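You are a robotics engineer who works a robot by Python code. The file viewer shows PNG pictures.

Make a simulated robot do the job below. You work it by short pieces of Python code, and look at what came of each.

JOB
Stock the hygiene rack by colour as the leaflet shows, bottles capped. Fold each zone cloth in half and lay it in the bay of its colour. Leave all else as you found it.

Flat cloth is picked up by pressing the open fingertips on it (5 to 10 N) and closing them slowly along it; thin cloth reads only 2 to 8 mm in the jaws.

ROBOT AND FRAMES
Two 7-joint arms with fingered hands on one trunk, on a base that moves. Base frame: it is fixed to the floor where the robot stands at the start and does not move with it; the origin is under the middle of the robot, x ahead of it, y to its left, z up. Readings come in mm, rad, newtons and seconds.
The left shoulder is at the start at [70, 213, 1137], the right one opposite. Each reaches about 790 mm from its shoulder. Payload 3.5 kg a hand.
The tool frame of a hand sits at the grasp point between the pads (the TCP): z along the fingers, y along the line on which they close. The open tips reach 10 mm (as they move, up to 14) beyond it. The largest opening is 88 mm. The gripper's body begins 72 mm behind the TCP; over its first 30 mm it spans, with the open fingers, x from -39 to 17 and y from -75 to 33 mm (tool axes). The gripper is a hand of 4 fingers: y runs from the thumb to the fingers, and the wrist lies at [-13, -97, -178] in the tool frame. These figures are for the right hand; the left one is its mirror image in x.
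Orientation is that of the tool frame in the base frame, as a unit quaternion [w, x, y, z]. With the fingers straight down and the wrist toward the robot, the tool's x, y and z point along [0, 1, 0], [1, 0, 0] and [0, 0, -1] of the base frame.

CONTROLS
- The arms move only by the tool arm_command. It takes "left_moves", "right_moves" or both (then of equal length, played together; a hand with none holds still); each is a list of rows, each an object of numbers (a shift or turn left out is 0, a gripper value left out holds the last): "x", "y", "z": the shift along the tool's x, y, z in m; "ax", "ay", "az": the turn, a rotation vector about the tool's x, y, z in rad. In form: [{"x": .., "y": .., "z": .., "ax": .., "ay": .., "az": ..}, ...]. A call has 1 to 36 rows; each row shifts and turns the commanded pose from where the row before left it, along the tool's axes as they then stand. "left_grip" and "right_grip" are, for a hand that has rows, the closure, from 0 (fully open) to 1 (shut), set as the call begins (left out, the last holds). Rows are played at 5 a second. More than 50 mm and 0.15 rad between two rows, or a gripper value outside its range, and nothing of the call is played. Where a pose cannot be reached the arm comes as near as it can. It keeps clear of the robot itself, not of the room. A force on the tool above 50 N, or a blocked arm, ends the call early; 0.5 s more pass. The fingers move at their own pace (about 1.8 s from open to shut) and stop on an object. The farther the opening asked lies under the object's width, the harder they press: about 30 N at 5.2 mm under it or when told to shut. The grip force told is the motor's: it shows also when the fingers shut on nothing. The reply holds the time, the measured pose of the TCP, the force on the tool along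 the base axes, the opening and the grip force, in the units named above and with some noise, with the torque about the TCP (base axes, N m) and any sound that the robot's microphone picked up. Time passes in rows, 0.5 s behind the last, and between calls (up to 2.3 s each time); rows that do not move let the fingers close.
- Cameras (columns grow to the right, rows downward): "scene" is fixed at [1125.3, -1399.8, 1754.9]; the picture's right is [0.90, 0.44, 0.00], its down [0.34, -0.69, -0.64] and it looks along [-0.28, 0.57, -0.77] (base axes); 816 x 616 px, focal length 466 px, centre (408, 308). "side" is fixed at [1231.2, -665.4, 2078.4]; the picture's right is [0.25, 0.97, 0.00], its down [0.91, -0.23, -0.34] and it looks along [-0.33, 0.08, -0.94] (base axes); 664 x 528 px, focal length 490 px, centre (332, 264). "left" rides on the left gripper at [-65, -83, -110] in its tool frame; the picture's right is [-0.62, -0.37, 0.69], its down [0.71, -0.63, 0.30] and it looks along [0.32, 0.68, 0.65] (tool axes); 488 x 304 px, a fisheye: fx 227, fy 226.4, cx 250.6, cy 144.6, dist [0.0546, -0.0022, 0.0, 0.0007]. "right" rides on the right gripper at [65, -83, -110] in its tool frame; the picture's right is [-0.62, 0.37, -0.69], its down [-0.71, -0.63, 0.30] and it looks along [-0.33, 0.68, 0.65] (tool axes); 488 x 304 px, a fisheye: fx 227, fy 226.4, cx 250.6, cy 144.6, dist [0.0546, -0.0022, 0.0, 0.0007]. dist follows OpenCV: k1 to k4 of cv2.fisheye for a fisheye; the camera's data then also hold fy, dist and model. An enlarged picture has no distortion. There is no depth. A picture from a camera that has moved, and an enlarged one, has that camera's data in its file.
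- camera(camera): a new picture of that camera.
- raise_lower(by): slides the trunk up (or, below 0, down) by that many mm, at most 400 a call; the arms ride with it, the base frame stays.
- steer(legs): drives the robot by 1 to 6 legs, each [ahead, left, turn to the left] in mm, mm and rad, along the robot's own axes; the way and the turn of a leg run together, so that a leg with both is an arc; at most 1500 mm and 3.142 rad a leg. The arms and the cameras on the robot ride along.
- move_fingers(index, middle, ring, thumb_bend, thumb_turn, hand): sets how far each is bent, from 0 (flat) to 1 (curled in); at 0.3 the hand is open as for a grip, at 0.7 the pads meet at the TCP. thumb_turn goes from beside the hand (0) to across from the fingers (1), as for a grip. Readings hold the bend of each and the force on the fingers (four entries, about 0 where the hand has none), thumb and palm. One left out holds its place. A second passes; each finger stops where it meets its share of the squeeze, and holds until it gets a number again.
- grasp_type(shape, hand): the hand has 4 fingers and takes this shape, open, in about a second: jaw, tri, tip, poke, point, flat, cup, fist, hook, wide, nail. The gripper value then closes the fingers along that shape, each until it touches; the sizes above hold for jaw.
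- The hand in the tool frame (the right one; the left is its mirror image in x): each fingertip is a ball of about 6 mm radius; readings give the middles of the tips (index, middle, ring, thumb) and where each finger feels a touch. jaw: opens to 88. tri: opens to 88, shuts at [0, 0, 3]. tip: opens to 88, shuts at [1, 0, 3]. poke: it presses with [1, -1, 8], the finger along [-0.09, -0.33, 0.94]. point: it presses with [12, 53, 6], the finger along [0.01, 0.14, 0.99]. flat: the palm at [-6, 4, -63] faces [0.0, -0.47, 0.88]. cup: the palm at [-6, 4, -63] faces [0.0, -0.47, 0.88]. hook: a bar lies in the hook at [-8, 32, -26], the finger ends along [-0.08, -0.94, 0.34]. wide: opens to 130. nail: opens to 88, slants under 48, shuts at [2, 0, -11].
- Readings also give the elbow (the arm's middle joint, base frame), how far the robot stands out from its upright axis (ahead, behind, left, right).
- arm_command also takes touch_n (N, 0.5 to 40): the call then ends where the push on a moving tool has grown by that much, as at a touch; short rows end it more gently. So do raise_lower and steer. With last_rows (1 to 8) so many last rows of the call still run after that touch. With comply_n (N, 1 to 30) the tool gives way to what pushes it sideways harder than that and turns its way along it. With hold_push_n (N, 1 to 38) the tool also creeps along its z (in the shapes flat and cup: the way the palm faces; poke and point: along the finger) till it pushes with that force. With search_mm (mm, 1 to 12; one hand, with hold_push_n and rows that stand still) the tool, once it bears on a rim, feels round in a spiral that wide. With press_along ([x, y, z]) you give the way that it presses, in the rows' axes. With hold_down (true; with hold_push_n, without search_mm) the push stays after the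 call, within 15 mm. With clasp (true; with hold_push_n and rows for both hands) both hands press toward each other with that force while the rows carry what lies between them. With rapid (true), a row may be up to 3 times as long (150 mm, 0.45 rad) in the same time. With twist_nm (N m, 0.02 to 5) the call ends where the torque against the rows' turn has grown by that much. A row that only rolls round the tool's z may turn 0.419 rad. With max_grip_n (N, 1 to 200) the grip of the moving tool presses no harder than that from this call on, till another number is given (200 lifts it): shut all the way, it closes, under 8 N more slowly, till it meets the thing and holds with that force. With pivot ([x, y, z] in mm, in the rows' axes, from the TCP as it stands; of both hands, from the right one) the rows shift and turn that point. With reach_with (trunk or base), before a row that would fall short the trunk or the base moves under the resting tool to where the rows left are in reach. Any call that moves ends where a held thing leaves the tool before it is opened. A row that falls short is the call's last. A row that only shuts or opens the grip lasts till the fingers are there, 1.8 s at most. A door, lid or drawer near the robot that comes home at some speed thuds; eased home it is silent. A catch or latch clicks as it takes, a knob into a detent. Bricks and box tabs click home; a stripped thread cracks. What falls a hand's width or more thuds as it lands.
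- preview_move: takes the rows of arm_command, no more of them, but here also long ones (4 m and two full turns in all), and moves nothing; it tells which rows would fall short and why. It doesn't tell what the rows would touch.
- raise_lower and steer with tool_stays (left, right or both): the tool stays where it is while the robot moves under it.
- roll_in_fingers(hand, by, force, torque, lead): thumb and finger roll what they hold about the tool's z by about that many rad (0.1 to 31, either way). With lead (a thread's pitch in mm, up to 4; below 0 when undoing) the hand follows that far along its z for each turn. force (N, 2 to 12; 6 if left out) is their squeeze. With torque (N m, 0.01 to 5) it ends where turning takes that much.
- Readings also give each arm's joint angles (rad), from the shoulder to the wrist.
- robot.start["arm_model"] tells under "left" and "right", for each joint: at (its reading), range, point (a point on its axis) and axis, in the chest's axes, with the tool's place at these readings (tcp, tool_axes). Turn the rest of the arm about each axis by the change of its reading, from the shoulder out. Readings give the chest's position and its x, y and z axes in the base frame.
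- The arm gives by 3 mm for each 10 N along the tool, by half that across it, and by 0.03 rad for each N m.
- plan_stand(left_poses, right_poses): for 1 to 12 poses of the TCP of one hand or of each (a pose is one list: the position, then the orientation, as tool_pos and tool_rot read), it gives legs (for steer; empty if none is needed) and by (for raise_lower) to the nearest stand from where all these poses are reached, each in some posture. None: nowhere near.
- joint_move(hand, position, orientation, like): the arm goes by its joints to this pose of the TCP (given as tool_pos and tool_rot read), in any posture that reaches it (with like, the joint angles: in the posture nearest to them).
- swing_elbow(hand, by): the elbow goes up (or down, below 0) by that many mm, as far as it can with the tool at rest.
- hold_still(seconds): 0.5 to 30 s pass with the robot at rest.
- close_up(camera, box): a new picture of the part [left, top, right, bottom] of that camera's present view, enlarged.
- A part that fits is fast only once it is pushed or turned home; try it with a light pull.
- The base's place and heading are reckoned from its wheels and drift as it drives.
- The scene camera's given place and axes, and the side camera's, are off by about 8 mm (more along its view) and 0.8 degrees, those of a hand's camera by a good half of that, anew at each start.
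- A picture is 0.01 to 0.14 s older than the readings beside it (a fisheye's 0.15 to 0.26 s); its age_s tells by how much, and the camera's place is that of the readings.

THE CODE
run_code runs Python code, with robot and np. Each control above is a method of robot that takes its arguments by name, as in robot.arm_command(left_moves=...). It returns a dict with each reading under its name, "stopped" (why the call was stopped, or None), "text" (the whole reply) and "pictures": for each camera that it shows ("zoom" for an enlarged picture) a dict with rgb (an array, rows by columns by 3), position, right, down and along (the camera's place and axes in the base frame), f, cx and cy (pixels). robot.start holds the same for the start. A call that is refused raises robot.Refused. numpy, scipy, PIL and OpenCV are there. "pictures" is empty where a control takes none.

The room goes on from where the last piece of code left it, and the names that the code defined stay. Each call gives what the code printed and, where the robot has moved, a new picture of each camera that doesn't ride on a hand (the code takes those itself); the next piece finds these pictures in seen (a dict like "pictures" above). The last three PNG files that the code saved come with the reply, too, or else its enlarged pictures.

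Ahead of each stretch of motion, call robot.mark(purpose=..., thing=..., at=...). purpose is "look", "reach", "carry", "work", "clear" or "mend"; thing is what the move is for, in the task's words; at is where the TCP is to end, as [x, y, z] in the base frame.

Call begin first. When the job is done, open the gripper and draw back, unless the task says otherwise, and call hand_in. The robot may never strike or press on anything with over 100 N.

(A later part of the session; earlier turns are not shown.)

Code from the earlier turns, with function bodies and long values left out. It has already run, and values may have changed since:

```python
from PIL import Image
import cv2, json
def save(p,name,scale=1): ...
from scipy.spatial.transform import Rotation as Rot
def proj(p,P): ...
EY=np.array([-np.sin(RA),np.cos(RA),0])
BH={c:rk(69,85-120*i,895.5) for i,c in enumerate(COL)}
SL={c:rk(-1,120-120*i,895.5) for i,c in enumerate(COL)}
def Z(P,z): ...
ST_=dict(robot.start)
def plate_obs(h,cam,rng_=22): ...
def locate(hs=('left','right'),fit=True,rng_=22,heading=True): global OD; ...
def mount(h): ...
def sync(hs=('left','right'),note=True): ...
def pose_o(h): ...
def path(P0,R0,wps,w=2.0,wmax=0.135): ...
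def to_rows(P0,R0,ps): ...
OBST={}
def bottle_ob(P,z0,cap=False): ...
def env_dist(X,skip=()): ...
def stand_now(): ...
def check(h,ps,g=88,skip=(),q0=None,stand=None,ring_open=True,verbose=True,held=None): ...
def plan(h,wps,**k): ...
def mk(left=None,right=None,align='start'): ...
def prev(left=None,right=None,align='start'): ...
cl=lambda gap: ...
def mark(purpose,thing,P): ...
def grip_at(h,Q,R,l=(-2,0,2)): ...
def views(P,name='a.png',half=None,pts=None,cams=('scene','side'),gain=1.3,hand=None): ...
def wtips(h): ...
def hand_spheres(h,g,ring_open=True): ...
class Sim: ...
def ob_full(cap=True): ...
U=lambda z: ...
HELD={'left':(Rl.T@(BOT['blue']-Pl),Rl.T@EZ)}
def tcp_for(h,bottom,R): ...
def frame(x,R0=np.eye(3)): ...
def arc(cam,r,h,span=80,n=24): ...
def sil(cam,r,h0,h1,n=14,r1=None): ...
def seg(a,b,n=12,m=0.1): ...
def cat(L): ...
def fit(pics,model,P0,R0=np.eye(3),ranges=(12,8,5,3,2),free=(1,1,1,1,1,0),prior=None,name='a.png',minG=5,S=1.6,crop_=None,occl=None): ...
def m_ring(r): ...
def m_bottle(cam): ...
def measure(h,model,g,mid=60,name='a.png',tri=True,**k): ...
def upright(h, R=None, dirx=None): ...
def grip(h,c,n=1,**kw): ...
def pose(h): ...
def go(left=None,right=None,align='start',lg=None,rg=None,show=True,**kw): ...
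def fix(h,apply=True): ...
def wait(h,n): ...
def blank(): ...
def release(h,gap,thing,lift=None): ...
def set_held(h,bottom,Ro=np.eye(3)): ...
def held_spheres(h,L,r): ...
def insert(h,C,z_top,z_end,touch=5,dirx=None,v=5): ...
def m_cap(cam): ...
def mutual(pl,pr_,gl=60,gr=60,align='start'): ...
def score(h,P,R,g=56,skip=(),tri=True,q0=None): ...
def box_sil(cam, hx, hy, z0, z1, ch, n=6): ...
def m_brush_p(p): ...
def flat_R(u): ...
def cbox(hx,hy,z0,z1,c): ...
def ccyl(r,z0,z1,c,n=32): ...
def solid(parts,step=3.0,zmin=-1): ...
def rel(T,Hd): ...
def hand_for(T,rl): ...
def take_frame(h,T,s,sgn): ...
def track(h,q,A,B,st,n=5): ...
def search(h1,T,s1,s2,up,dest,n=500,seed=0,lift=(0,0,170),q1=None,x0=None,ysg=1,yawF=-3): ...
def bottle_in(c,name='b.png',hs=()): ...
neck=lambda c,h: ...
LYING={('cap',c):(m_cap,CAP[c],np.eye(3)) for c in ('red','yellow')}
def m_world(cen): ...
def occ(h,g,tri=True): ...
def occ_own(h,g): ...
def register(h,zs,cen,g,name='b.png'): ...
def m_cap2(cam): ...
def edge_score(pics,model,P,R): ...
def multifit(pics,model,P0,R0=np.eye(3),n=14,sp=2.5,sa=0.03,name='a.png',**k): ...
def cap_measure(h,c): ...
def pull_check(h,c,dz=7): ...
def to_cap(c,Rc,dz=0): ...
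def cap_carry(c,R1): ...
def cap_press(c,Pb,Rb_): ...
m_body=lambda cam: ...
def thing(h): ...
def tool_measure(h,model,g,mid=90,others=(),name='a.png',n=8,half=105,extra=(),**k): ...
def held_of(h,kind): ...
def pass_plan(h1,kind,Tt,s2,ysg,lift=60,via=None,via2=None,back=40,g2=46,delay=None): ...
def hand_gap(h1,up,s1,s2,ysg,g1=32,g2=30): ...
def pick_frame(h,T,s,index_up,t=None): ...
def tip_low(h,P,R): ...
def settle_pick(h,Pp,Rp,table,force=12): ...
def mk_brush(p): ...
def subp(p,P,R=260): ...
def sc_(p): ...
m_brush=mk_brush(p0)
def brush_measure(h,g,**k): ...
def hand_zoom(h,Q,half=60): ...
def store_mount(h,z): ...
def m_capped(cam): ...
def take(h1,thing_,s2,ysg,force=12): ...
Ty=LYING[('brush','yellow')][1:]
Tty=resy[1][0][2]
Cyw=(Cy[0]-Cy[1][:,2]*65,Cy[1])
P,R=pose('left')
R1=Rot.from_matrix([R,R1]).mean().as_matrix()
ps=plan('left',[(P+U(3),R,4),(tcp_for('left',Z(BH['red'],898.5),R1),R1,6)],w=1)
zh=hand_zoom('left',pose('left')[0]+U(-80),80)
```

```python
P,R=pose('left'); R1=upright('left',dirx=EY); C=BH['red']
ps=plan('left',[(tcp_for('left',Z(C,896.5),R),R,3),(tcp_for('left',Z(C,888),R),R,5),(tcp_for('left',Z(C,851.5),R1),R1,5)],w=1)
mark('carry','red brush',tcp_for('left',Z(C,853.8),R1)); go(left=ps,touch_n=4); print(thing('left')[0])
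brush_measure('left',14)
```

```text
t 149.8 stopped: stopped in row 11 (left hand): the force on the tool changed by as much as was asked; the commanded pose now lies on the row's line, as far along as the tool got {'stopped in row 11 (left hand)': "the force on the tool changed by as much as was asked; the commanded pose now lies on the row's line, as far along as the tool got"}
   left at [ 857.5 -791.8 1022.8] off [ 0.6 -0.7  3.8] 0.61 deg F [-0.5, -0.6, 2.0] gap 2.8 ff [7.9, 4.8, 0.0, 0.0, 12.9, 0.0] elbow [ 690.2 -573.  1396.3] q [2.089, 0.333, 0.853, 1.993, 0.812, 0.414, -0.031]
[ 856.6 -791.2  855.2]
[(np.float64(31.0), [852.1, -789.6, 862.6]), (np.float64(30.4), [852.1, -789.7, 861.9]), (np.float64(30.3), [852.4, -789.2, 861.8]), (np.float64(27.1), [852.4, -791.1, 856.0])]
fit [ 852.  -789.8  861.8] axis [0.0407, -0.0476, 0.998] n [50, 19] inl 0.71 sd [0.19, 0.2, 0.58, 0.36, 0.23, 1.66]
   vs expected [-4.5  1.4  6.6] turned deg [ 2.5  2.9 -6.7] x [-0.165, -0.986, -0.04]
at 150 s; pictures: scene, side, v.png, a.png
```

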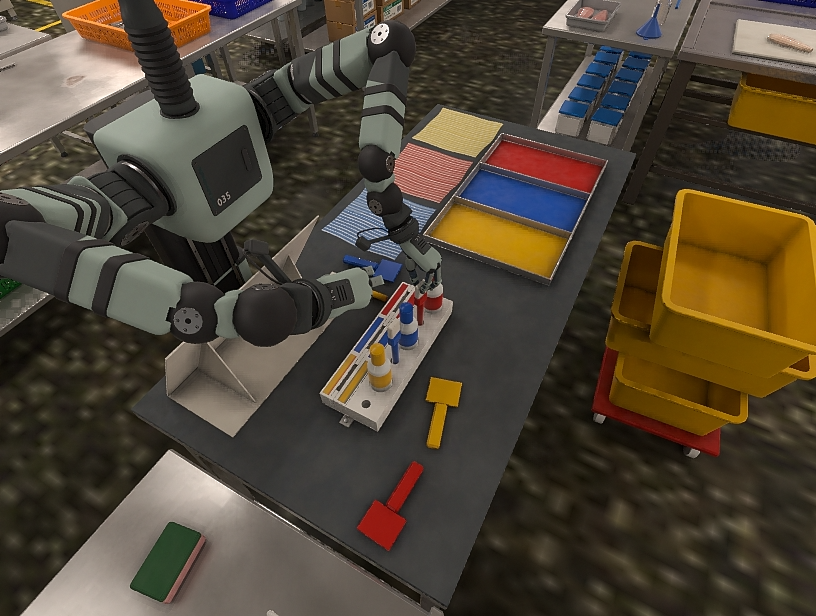

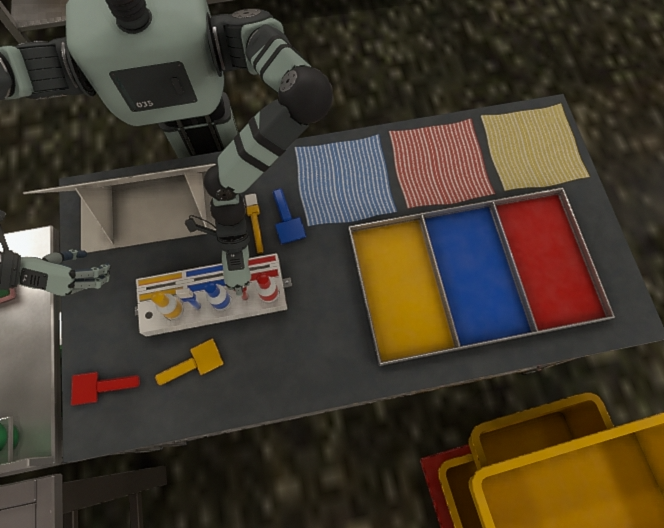

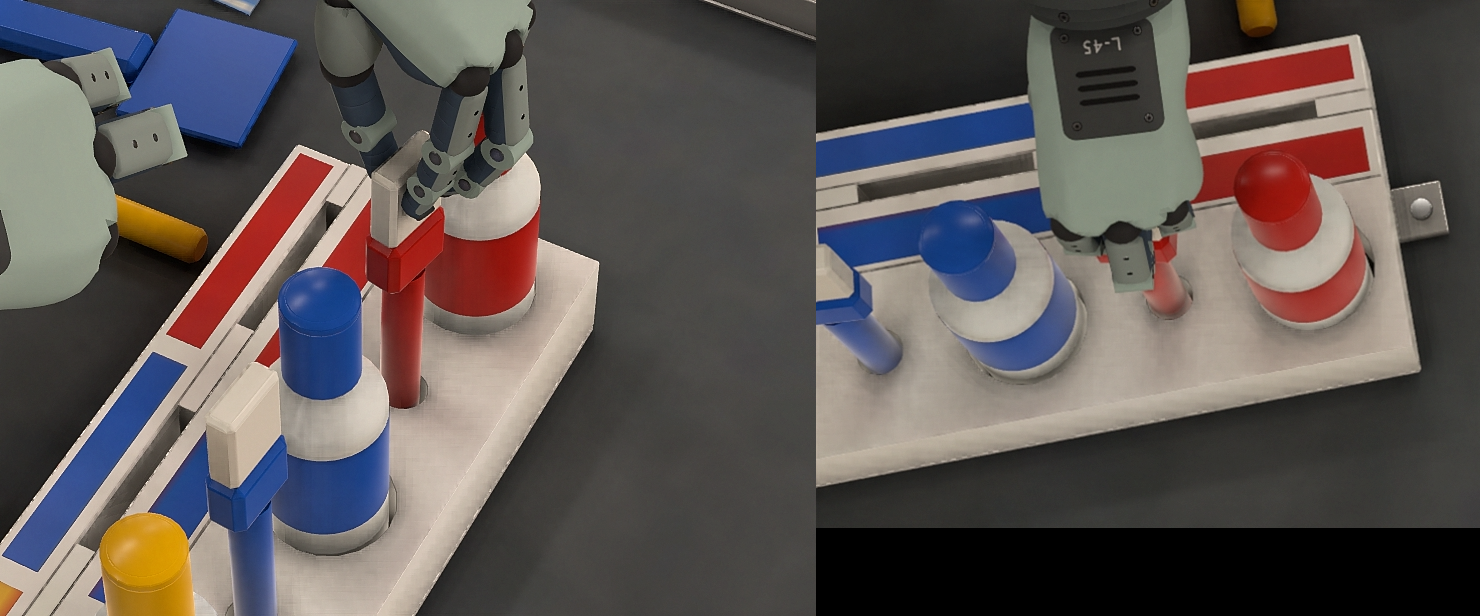

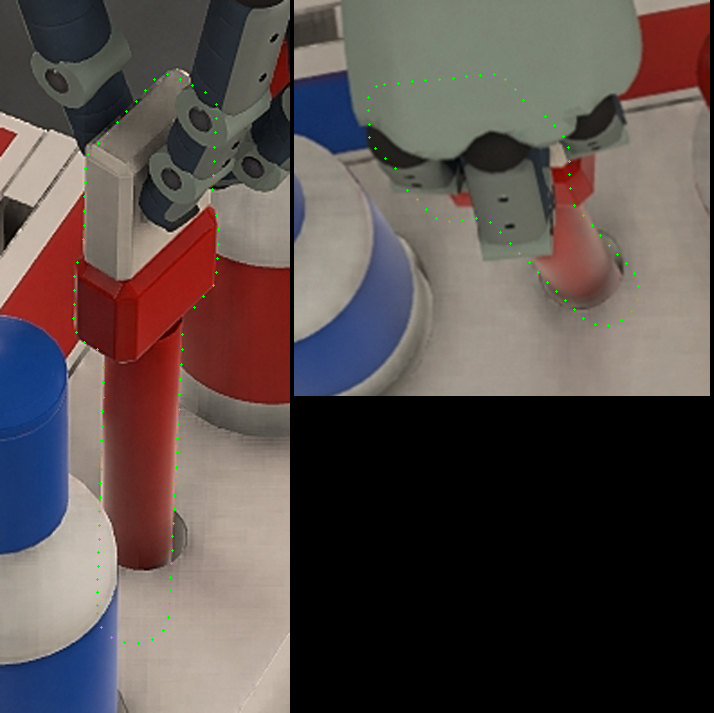

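```python
release('left',46,'red brush')
OBST['brush red']=[(BH['red'][:2],9,855,970),(BH['red'][:2],17,970,1030)]
TILT=-4
Pp,Rp=pick_frame('left',Ty,127.5,True); Pp=Pp+U(850.4+1.8-tip_low('left',Pp,Rp)); print(Pp)
P,R=pose('left'); mid=lambda A,B,w:Rot.from_matrix([A,B]).mean(weights=[1-w,w]).as_matrix()
pl=plan('left',[(P+U(35),R,22),(np.array([785,-760,1070.]),mid(R,Rp,0.3)),(np.array([695,-722,975.]),mid(R,Rp,0.85)),(Pp+np.array([8,0,50]),Rp),(Pp+U(32),Rp,20)]); pl+=pl[-1:]
Pr,Rr=pose('right'); pr_=wait('right',7)+plan('right',[Cyw]); pr_+=pr_[-1:]*(len(pl)-len(pr_))
check('left',pl,g=46,ring_open=False); check('right',pr_,g=46,ring_open=False); mutual(pl,pr_,46,46); prev(pl,pr_)
views(Z(BH['red'],960),name='b.png',half=90)
```

```text
t 151.6 stopped: None {}
   left at [ 857.3 -792.1 1022.9] off [-0.7 -0.9  0.3] 0.10 deg F [0.0, -0.7, 0.0] gap 45.3 ff [0.1, 0.1, 0.1, 0.0, 0.0, 0.1] elbow [ 688.4 -573.7 1395.2] q [2.087, 0.332, 0.853, 1.993, 0.812, 0.415, -0.03]
[ 606.9 -728.2  862.4]
left 18 rows; ik err 0.1 arm-stand 82 lim 0.18 {'table': (35, 16), 'brush red': (2, 0)} q end [1.74, 0.9, 0.55, 2.32, 0.21, 0.11, -2.1]
right 18 rows; ik err 0.0 arm-stand 178 lim 0.23 {} q end [2.74, 0.44, 0.49, 1.9, -0.1, -0.4, -0.2]
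hand to hand (157, 1)
preview: every row is in reach
left
at 152 s; pictures: scene, side, b.png
```

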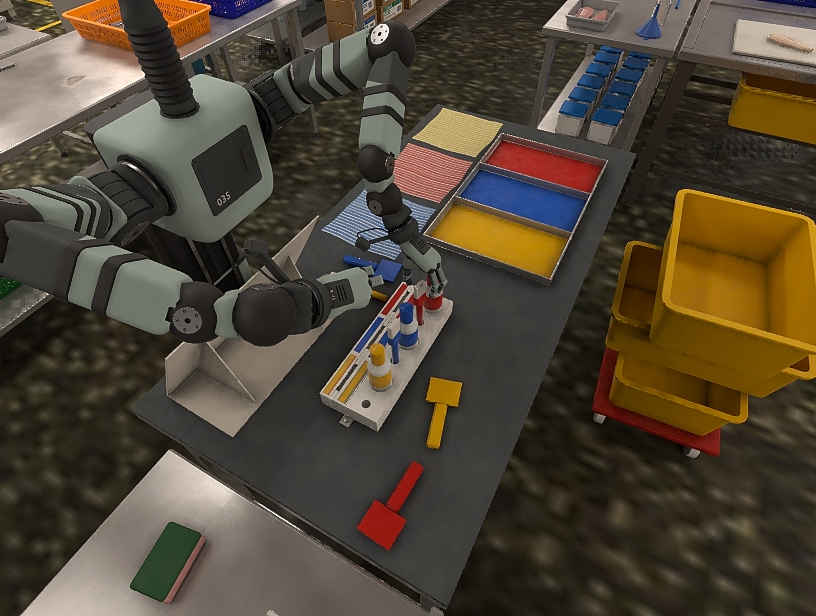

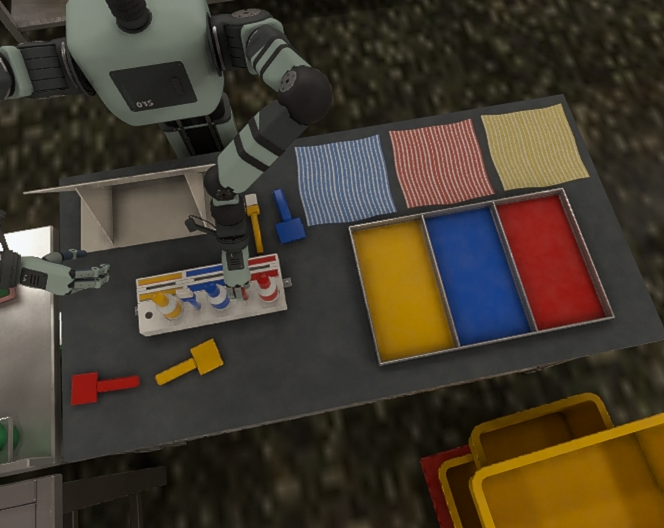

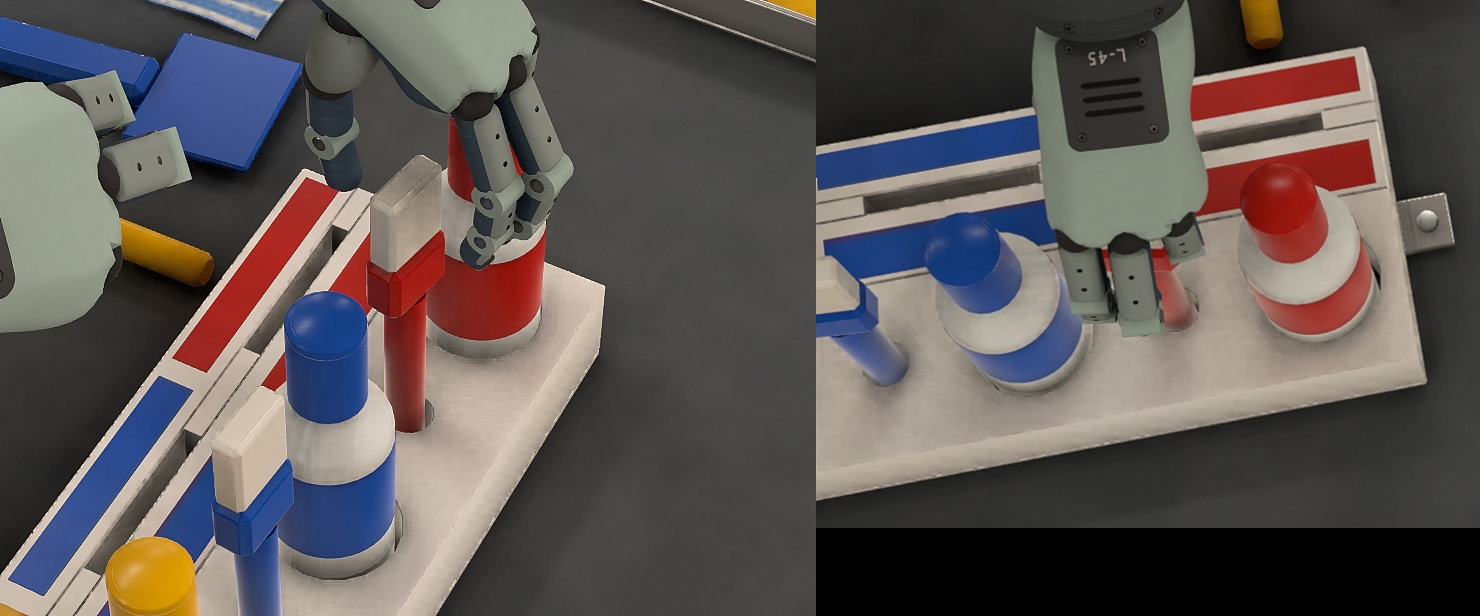

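```python
mark('reach','yellow brush',Pp); go(left=pl)
def hand_check(h,Q,T,model,half=60):
    zh=hand_zoom(h,Q,half); im=np.clip(zh['rgb']*1.3,0,255).astype(np.uint8)
    X,_=model(T[1].T@(zh['position']-T[0]))
    for q in proj(zh,T[0]+X@T[1].T): cv2.circle(im,(int(q[0]),int(q[1])),1,(0,255,0),-1)
    for q in proj(zh,np.array(wtips(h))): cv2.circle(im,(int(q[0]),int(q[1])),3,(255,255,0),1)
    Image.fromarray(cv2.resize(im,None,fx=2,fy=2)).save('b.png'); return zh
fix('left',apply=False); Q=Ty[0]+Ty[1][:,2]*127.5
V=views(Q+U(15),half=70,pts=wtips('left')); zh=hand_check('left',Q,Ty,m_brush)
```

```text
t 156.0 stopped: None {}
   left at [ 606.6 -728.   895.5] off [-0.9  0.6  3. ] 0.29 deg F [0.4, 0.5, 0.8] gap 45.4 ff [0.0, 0.0, 0.1, 0.1, 0.0, 0.0] elbow [ 636.2 -422.9 1277.8] q [1.763, 0.895, 0.541, 2.334, 0.211, 0.108, -2.086]
left plate [('side', 0.92), ('scene', 0.93)] seen-expected [0.4 0.6 1.1] total bias [-0.8  1.3  2.5]
at 156 s; pictures: scene, side, a.png, b.png
```

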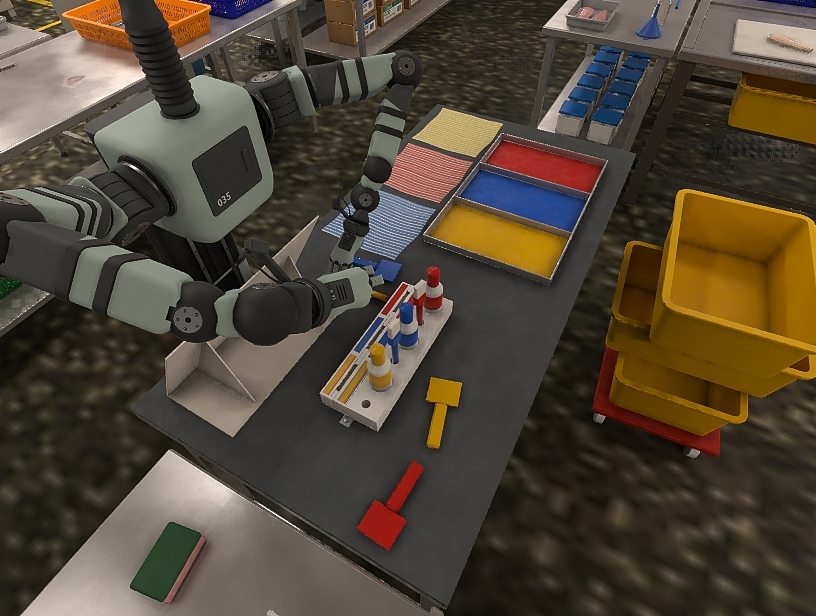

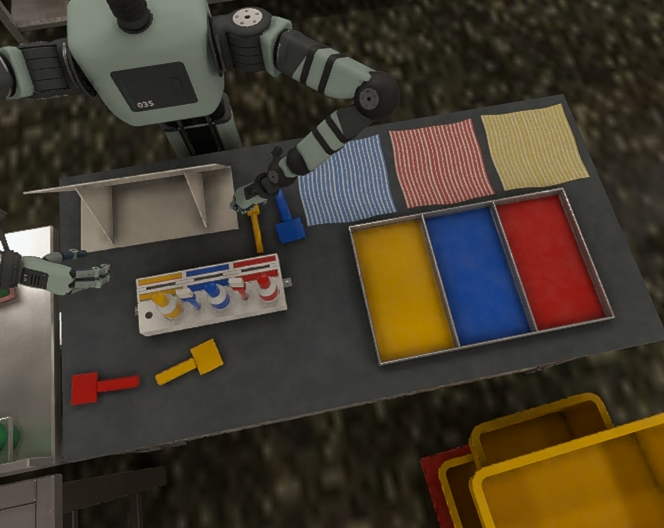

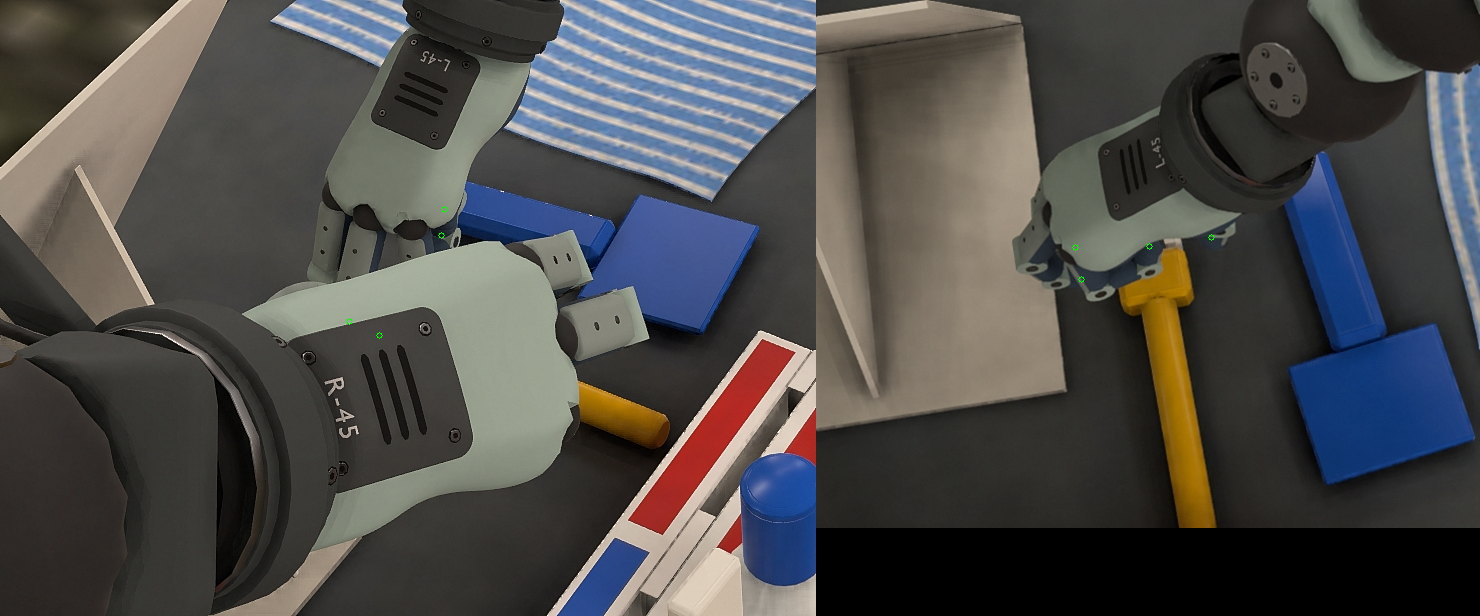

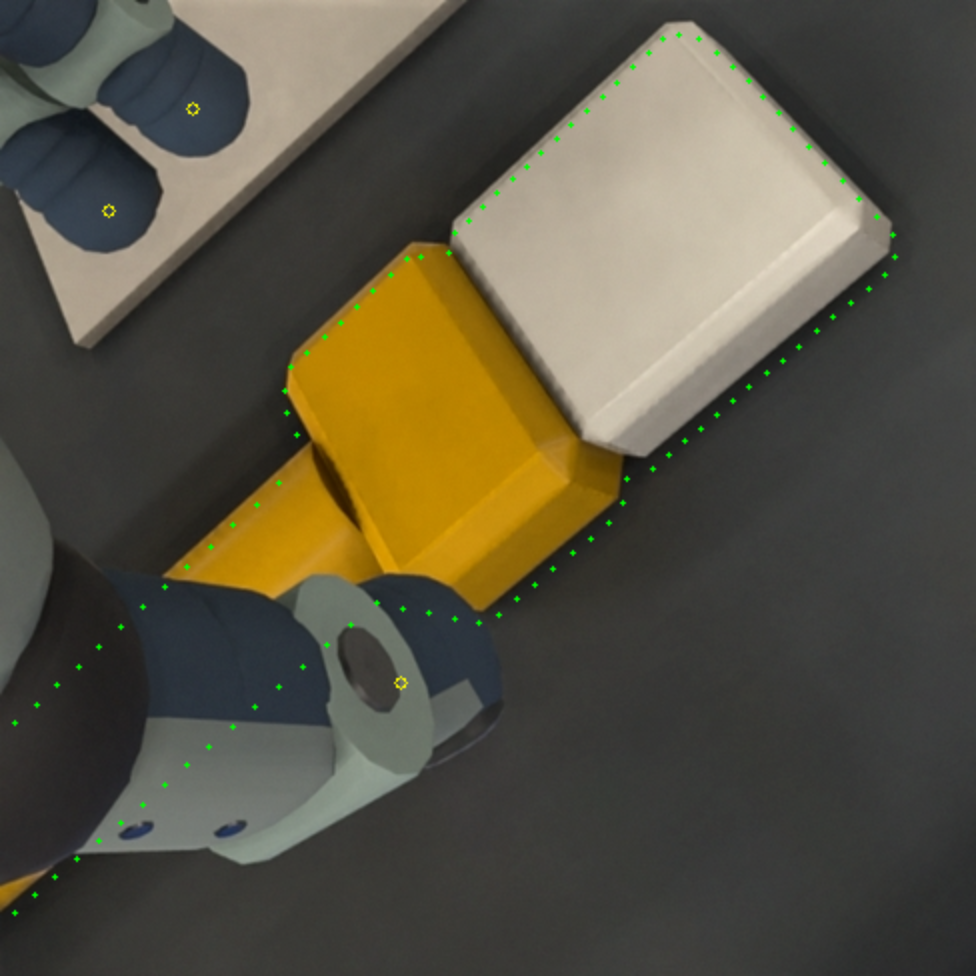

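```python
Pp=Pp+np.array([-0.7,-0.8,0])
go(left=plan('left',[(Pp+U(7),Rp,14),(Pp,Rp,5)],w=1.3)); print(wtips('left')[:,2])
r=grip('left',1,n=7,max_grip_n=12)
set_held('left',*Ty); LYING.pop(('brush','yellow'))
P,R=pose('left')
B=hand_for(Tty,(HELD['left'][0],HELD['left'][2]))
d,B,Cc=pass_plan('left','brush',Tty,164,1,lift=45,via=[(np.array([665,-712,985.]),mid(R,B[1],0.08)),(np.array([730,-745,1120.]),mid(R,B[1],0.45))],g2=46)
```

```text
t 157.3 stopped: None {}
   left at [ 606.1 -728.9  862.7] off [-0.2  0.3  0.9] 0.28 deg F [0.4, 0.1, 0.2] gap 45.4 ff [0.0, 0.0, 0.0, 0.0, 0.0, 0.1] elbow [ 645.2 -432.  1257.2] q [1.639, 0.845, 0.543, 2.243, 0.131, 0.122, -2.145]
[859.1 857.8 908.4 860.6]
t 159.9 stopped: None {}
   left at [ 606.  -728.7  862.9] off [-0.3  0.4  0.6] 0.19 deg F [0.8, -0.9, -0.7] gap 25.3 ff [6.1, 5.5, 0.0, 0.0, 11.7, 0.0] elbow [ 645.2 -432.  1257.2] q [1.639, 0.845, 0.543, 2.243, 0.133, 0.122, -2.145]
   tips [[-8.2, 17.8, 3.7], [7.1, 18.0, 2.9], [20.9, -6.4, -55.0], [-0.3, -21.8, 1.2]] touch [[-8.5, 13.3, 4.1], [6.7, 14.0, 2.5], None, [-0.4, -18.2, 1.9]]
left 21 rows; ik err 0.1 arm-stand 83 lim 0.17 {'table': (4, 0), 'rack': (19, 2), 'bottle red': (28, 8), 'brush red': (36, 14)} q end [1.67, 0.57, 1.36, 1.3, 0.44, -1.17, -0.14]
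right 21 rows; ik err 0.1 arm-stand 177 lim 0.25 {} q end [2.7, 0.42, 0.49, 1.94, -0.11, -0.33, -0.21]
thing to taker 31
hand to hand (60, 19)
preview: every row is in reach
left
at 160 s; pictures: scene, side
```

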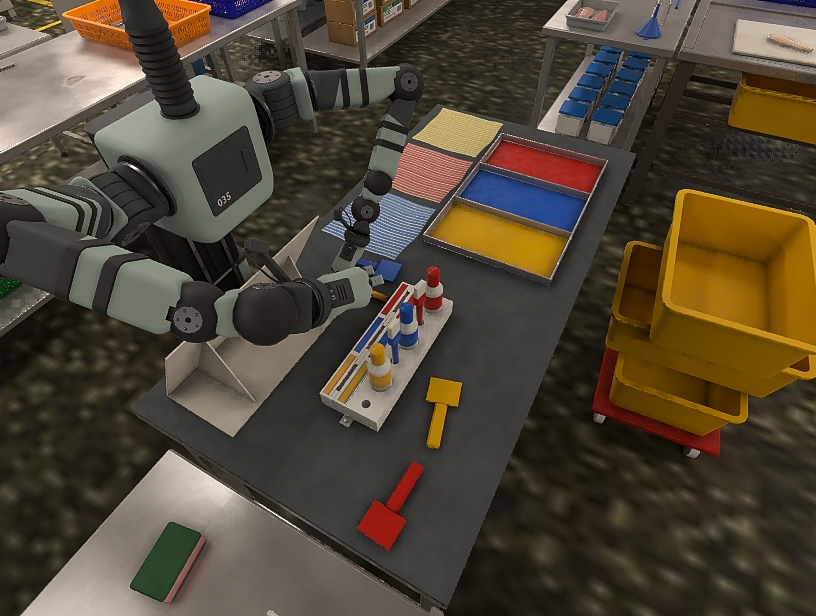

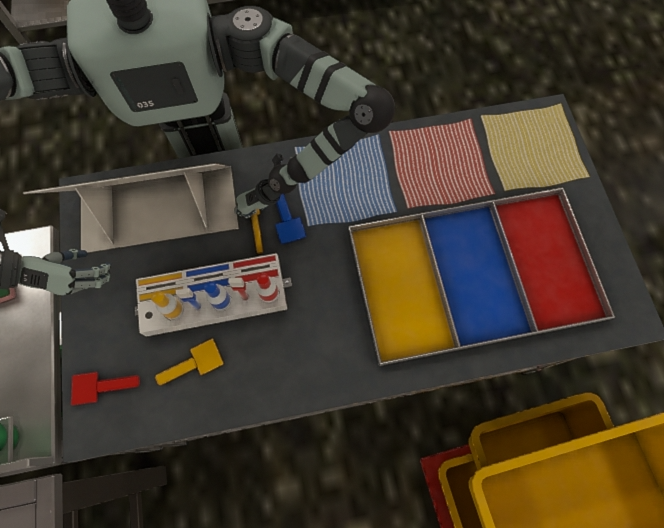

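```python
mark('carry','yellow brush',B[0]); go(**d)
fix('right')
brush_measure('left',31,others=[('right',46)])
```

```text
t 165.0 stopped: None {}
   left at [ 816.8 -853.8 1180.7] off [ 1.3  0.2 -0. ] 0.36 deg F [0.6, -0.4, -0.1] gap 25.3 ff [6.0, 5.1, 0.0, 0.0, 10.9, 0.1] elbow [ 697.8 -512.4 1287.2] q [1.667, 0.574, 1.361, 1.309, 0.449, -1.169, -0.15]
   right at [ 821.7 -889.8 1250.8] off [ 0.6 -0.8  0.6] 0.10 deg F [0.2, 0.4, -0.3] gap 46.0 ff [0.0, 0.1, 0.0, 0.1, 0.0, 0.0] elbow [  534.3 -1173.7  1507. ] q [2.712, 0.422, 0.489, 1.95, -0.106, -0.323, -0.209]
right plate [('side', 0.97), ('scene', 0.91)] seen-expected [-0.2 -0.8 -0.2] total bias [-1.  -0.1  1.9]
[(np.float64(34.1), [798.3, -794.8, 1068.9]), (np.float64(33.8), [798.2, -795.0, 1068.8]), (np.float64(33.0), [798.1, -795.7, 1069.4]), (np.float64(32.6), [797.3, -794.8, 1065.8])]
fit [ 798.7 -794.1 1068.7] axis [0.1235, -0.4646, 0.8768] n [21, 37] inl 0.88 sd [0.27, 0.34, 0.4, 0.43, 1.03, 1.77]
   vs expected [0.7 2.6 1.6] turned deg [ 0.6  0.5 -0.5] x [0.461, -0.756, -0.465]
at 165 s; pictures: scene, side, v.png, a.png
```

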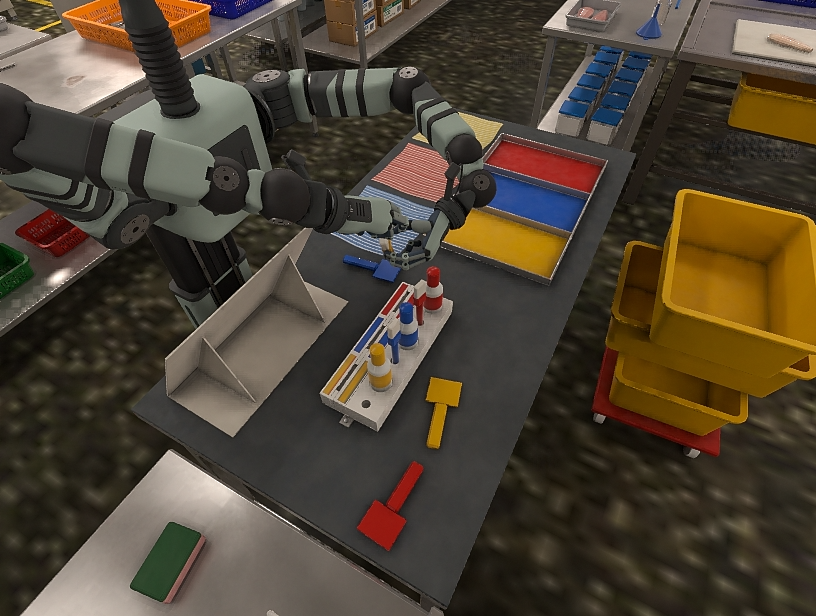

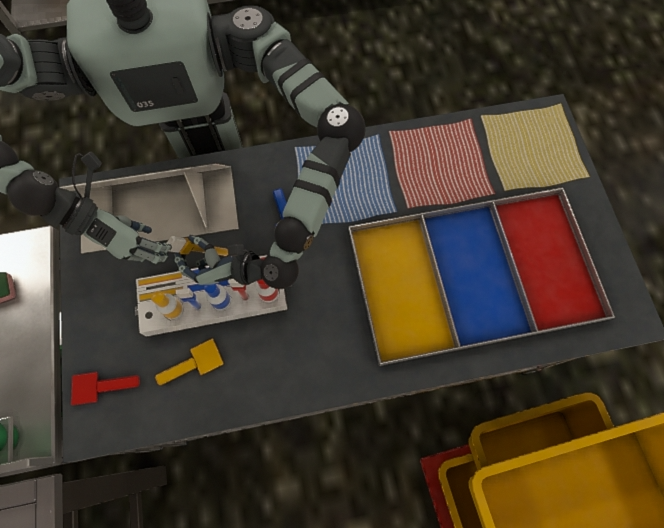

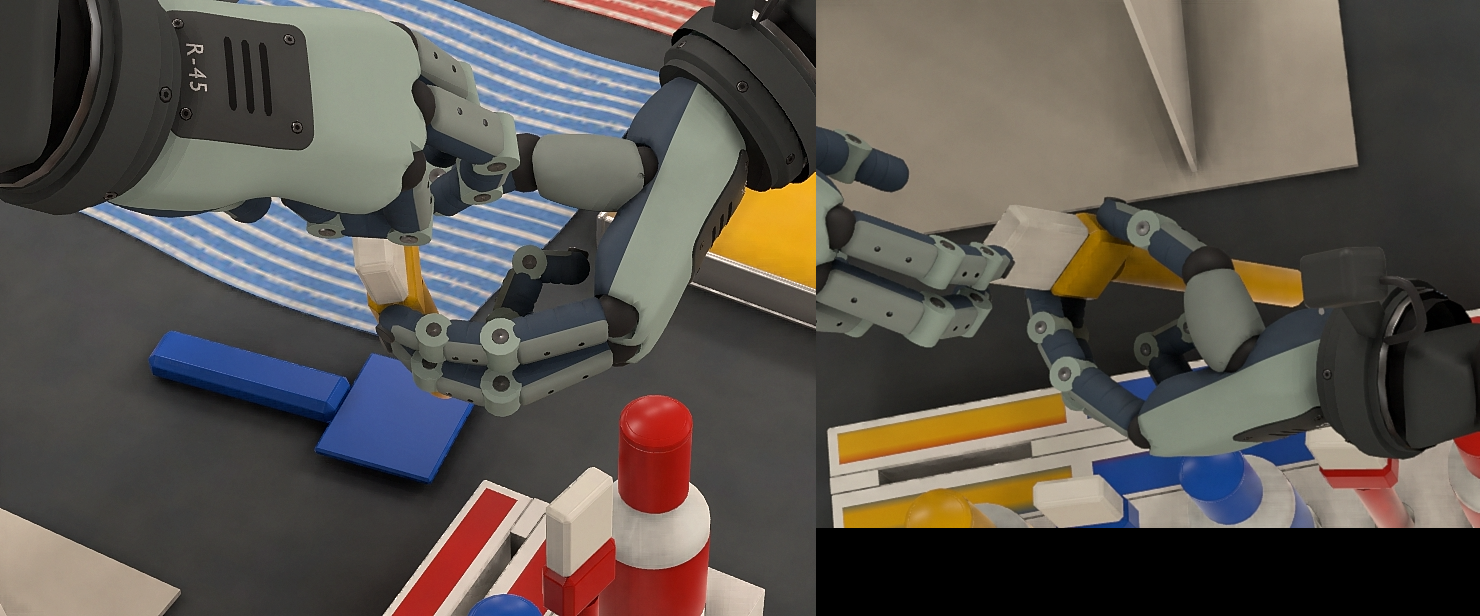

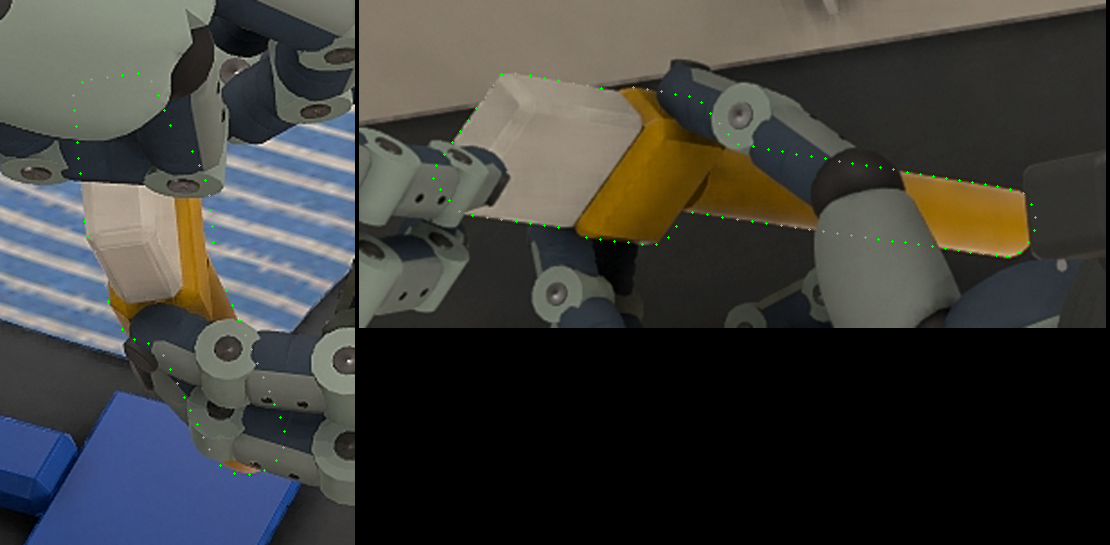

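```python
take('left','yellow brush',163,1)
T=thing('right'); views(T[0]+T[1][:,2]*150,half=80); zh=hand_check('right',T[0]+T[1][:,2]*150,T,m_brush)
```

```text
preview: every row is in reach
right 
t 166.5 stopped: None {}
   right at [ 820.1 -871.  1214.2] off [ 0.1 -0.7 -0.4] 0.26 deg F [-0.6, 0.2, -0.4] gap 46.0 ff [0.1, 0.0, 0.0, 0.0, 0.0, 0.0] elbow [  555.3 -1165.2  1498.2] q [2.627, 0.379, 0.503, 1.988, -0.126, -0.197, -0.223]
t 168.8 stopped: None {}
   right at [ 820.2 -871.  1214. ] off [ 0.2  0.  -0.5] 0.18 deg F [0.1, 0.8, 0.5] gap 5.1 ff [6.6, 5.8, 0.0, 0.0, 11.9, 0.0] elbow [  554.2 -1166.9  1498.6] q [2.625, 0.377, 0.504, 1.988, -0.126, -0.195, -0.223]
   touch [[6.8, 3.8, 3.9], [-7.5, 4.1, 3.6], None, [-0.5, -8.2, 2.3]] tips [[6.7, 8.1, 3.8], [-7.6, 7.9, 4.2], [-21.0, -6.1, -50.6], [-0.5, -11.9, 1.7]] giver [7.0, 5.0, 0.1, 0.0, 11.9, 0.0] [-1.1, 0.2, -0.2]
at 169 s; pictures: scene, side, a.png, b.png
```

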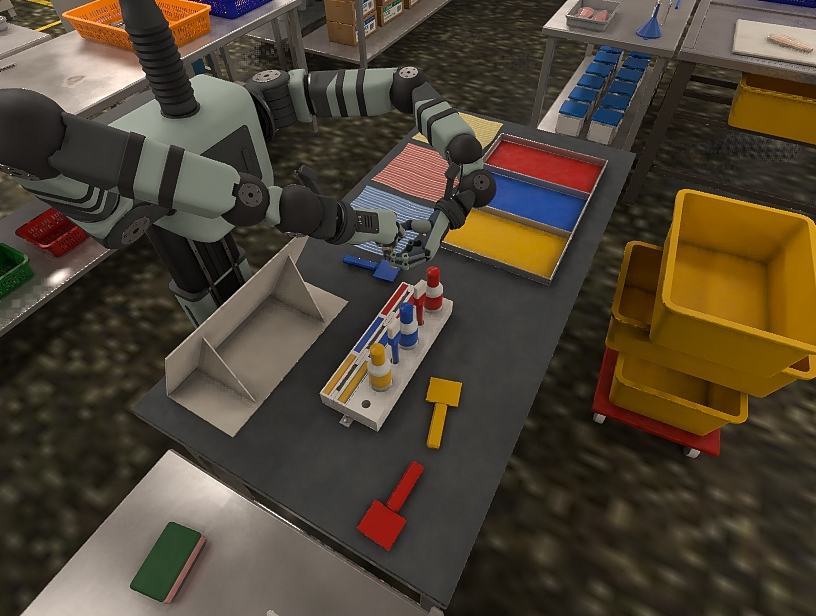

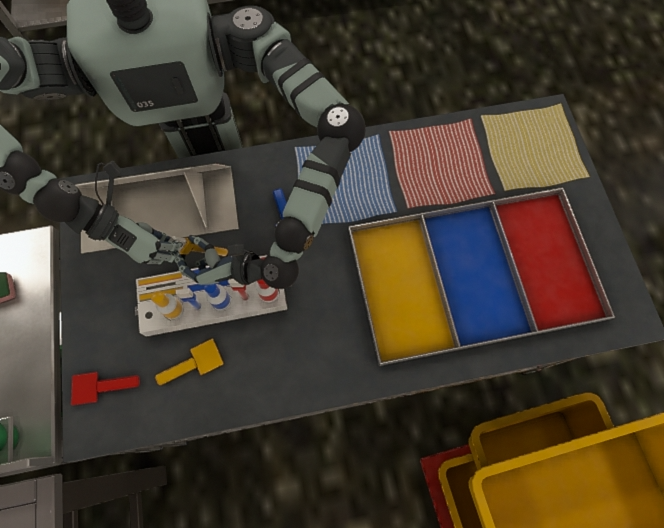

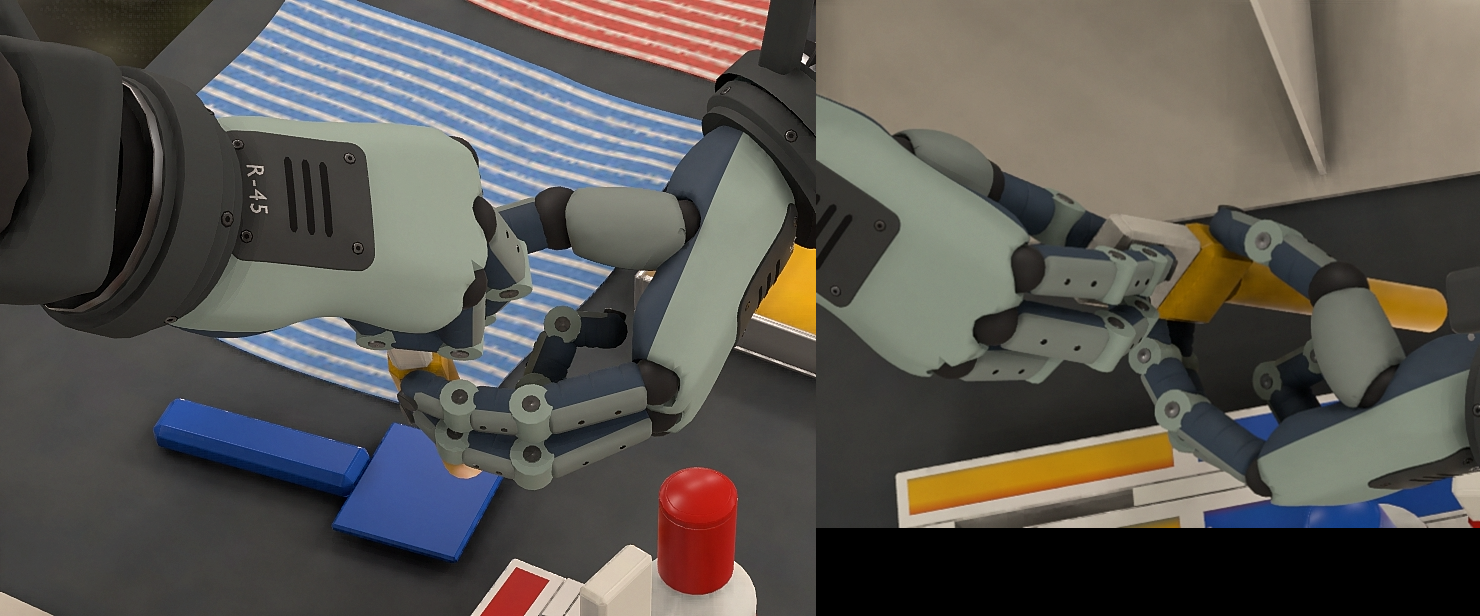

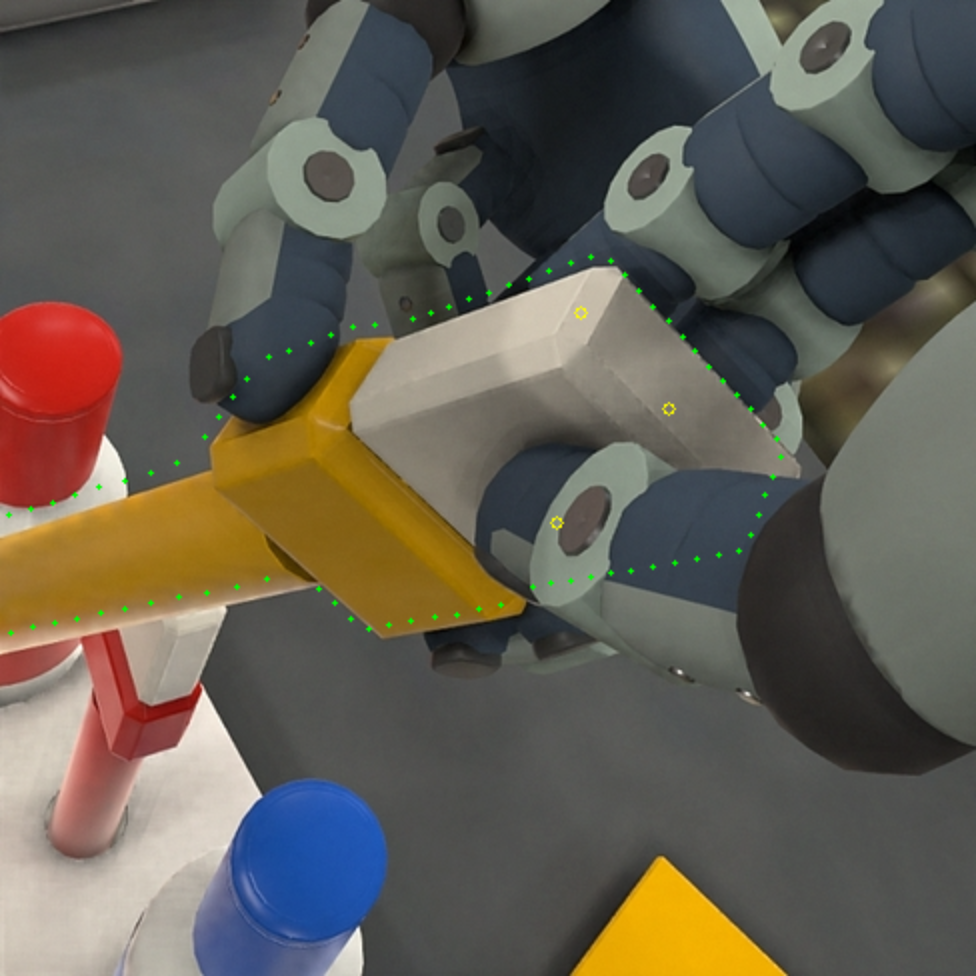

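```python
r=release('left',46,'yellow brush')
print(ST_['right_finger forces'],ST_['right_finger_gap'])
T=thing('right'); zh=hand_zoom('right',T[0]+T[1][:,2]*110,90)
brush_measure('right',14,others=[('left',46)],extra=[zh])
Tb=LYING[('scraper','blue')][1:]; TILT=0; print(Tb)
resb={}
for ysg in (1,-1):
    print('ysg',ysg,hand_gap('left',True,84,146,ysg))
    resb[ysg]=search('left',Tb,84,146,True,SL['blue'],ysg=ysg,n=400,lift=(90,0,130),q1=[1.6,0.85,0.54,2.24,0.13,0.12,-2.1])
```

```text
t 170.2 stopped: None {}
   left at [ 817.4 -853.6 1180.7] off [0.3 0.1 0.1] 0.10 deg F [0.5, 0.2, 0.8] gap 46.1 ff [0.0, 0.0, 0.0, 0.0, 0.0, 0.1] elbow [ 697.8 -512.4 1287.2] q [1.667, 0.574, 1.361, 1.311, 0.449, -1.169, -0.148]
[6.2, 5.7, 0.1, 0.1, 12.1, 0.0] 4.6
[(np.float64(56.9), [797.8, -802.2, 1065.0]), (np.float64(56.9), [797.8, -802.2, 1065.0]), (np.float64(56.8), [797.8, -802.2, 1065.0]), (np.float64(56.8), [797.8, -802.2, 1065.0])]
fit [ 797.8 -802.2 1065. ] axis [0.1254, -0.4234, 0.8972] n [11, 37, 74] inl 0.88 sd [0.21, 0.15, 0.16, 0.2, 0.56, 1.16]
   vs expected [-1.  -8.  -3.5] turned deg [-2.5 -0.2  0.7] x [0.478, -0.767, -0.429]
(array([ 719.8, -638.6,  858.1]), array([[ 0.1,  0. , -1. ],
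       [-1. ,  0. , -0.1],
       [ 0. ,  1. ,  0. ]]))
ysg 1 46.7
  pick ([1.78, 1.14, 0.39, 2.18, 0.15, -0.02, -2.33], 168)
  cost 5.58 at [ 808.7 -739.  1173.6] u [-0.28, -0.49, 0.82] n [0.87, 0.24, 0.44] gap 47 q1 [1.96, 0.54, 0.86, 1.17, 0.66, -1.44, -0.93] q2 [2.67, -0.06, 0.76, 2.17, 0.17, 0.61, 0.26] stand 206 150
ysg -1 49.0
  pick ([1.78, 1.14, 0.39, 2.18, 0.15, -0.02, -2.33], 168)
  cost 6.63 at [ 804.1 -778.7 1163.2] u [-0.54, -0.64, 0.55] n [-0.04, 0.67, 0.74] gap 49 q1 [2.15, 1.19, 0.8, 2.2, 0.06, 0.02, -0.9] q2 [2.63, -0.04, 1.02, 2.02, 0.71, -0.25, 2.38] stand 195 162
at 170 s; pictures: scene, side, v.png, a.png
```

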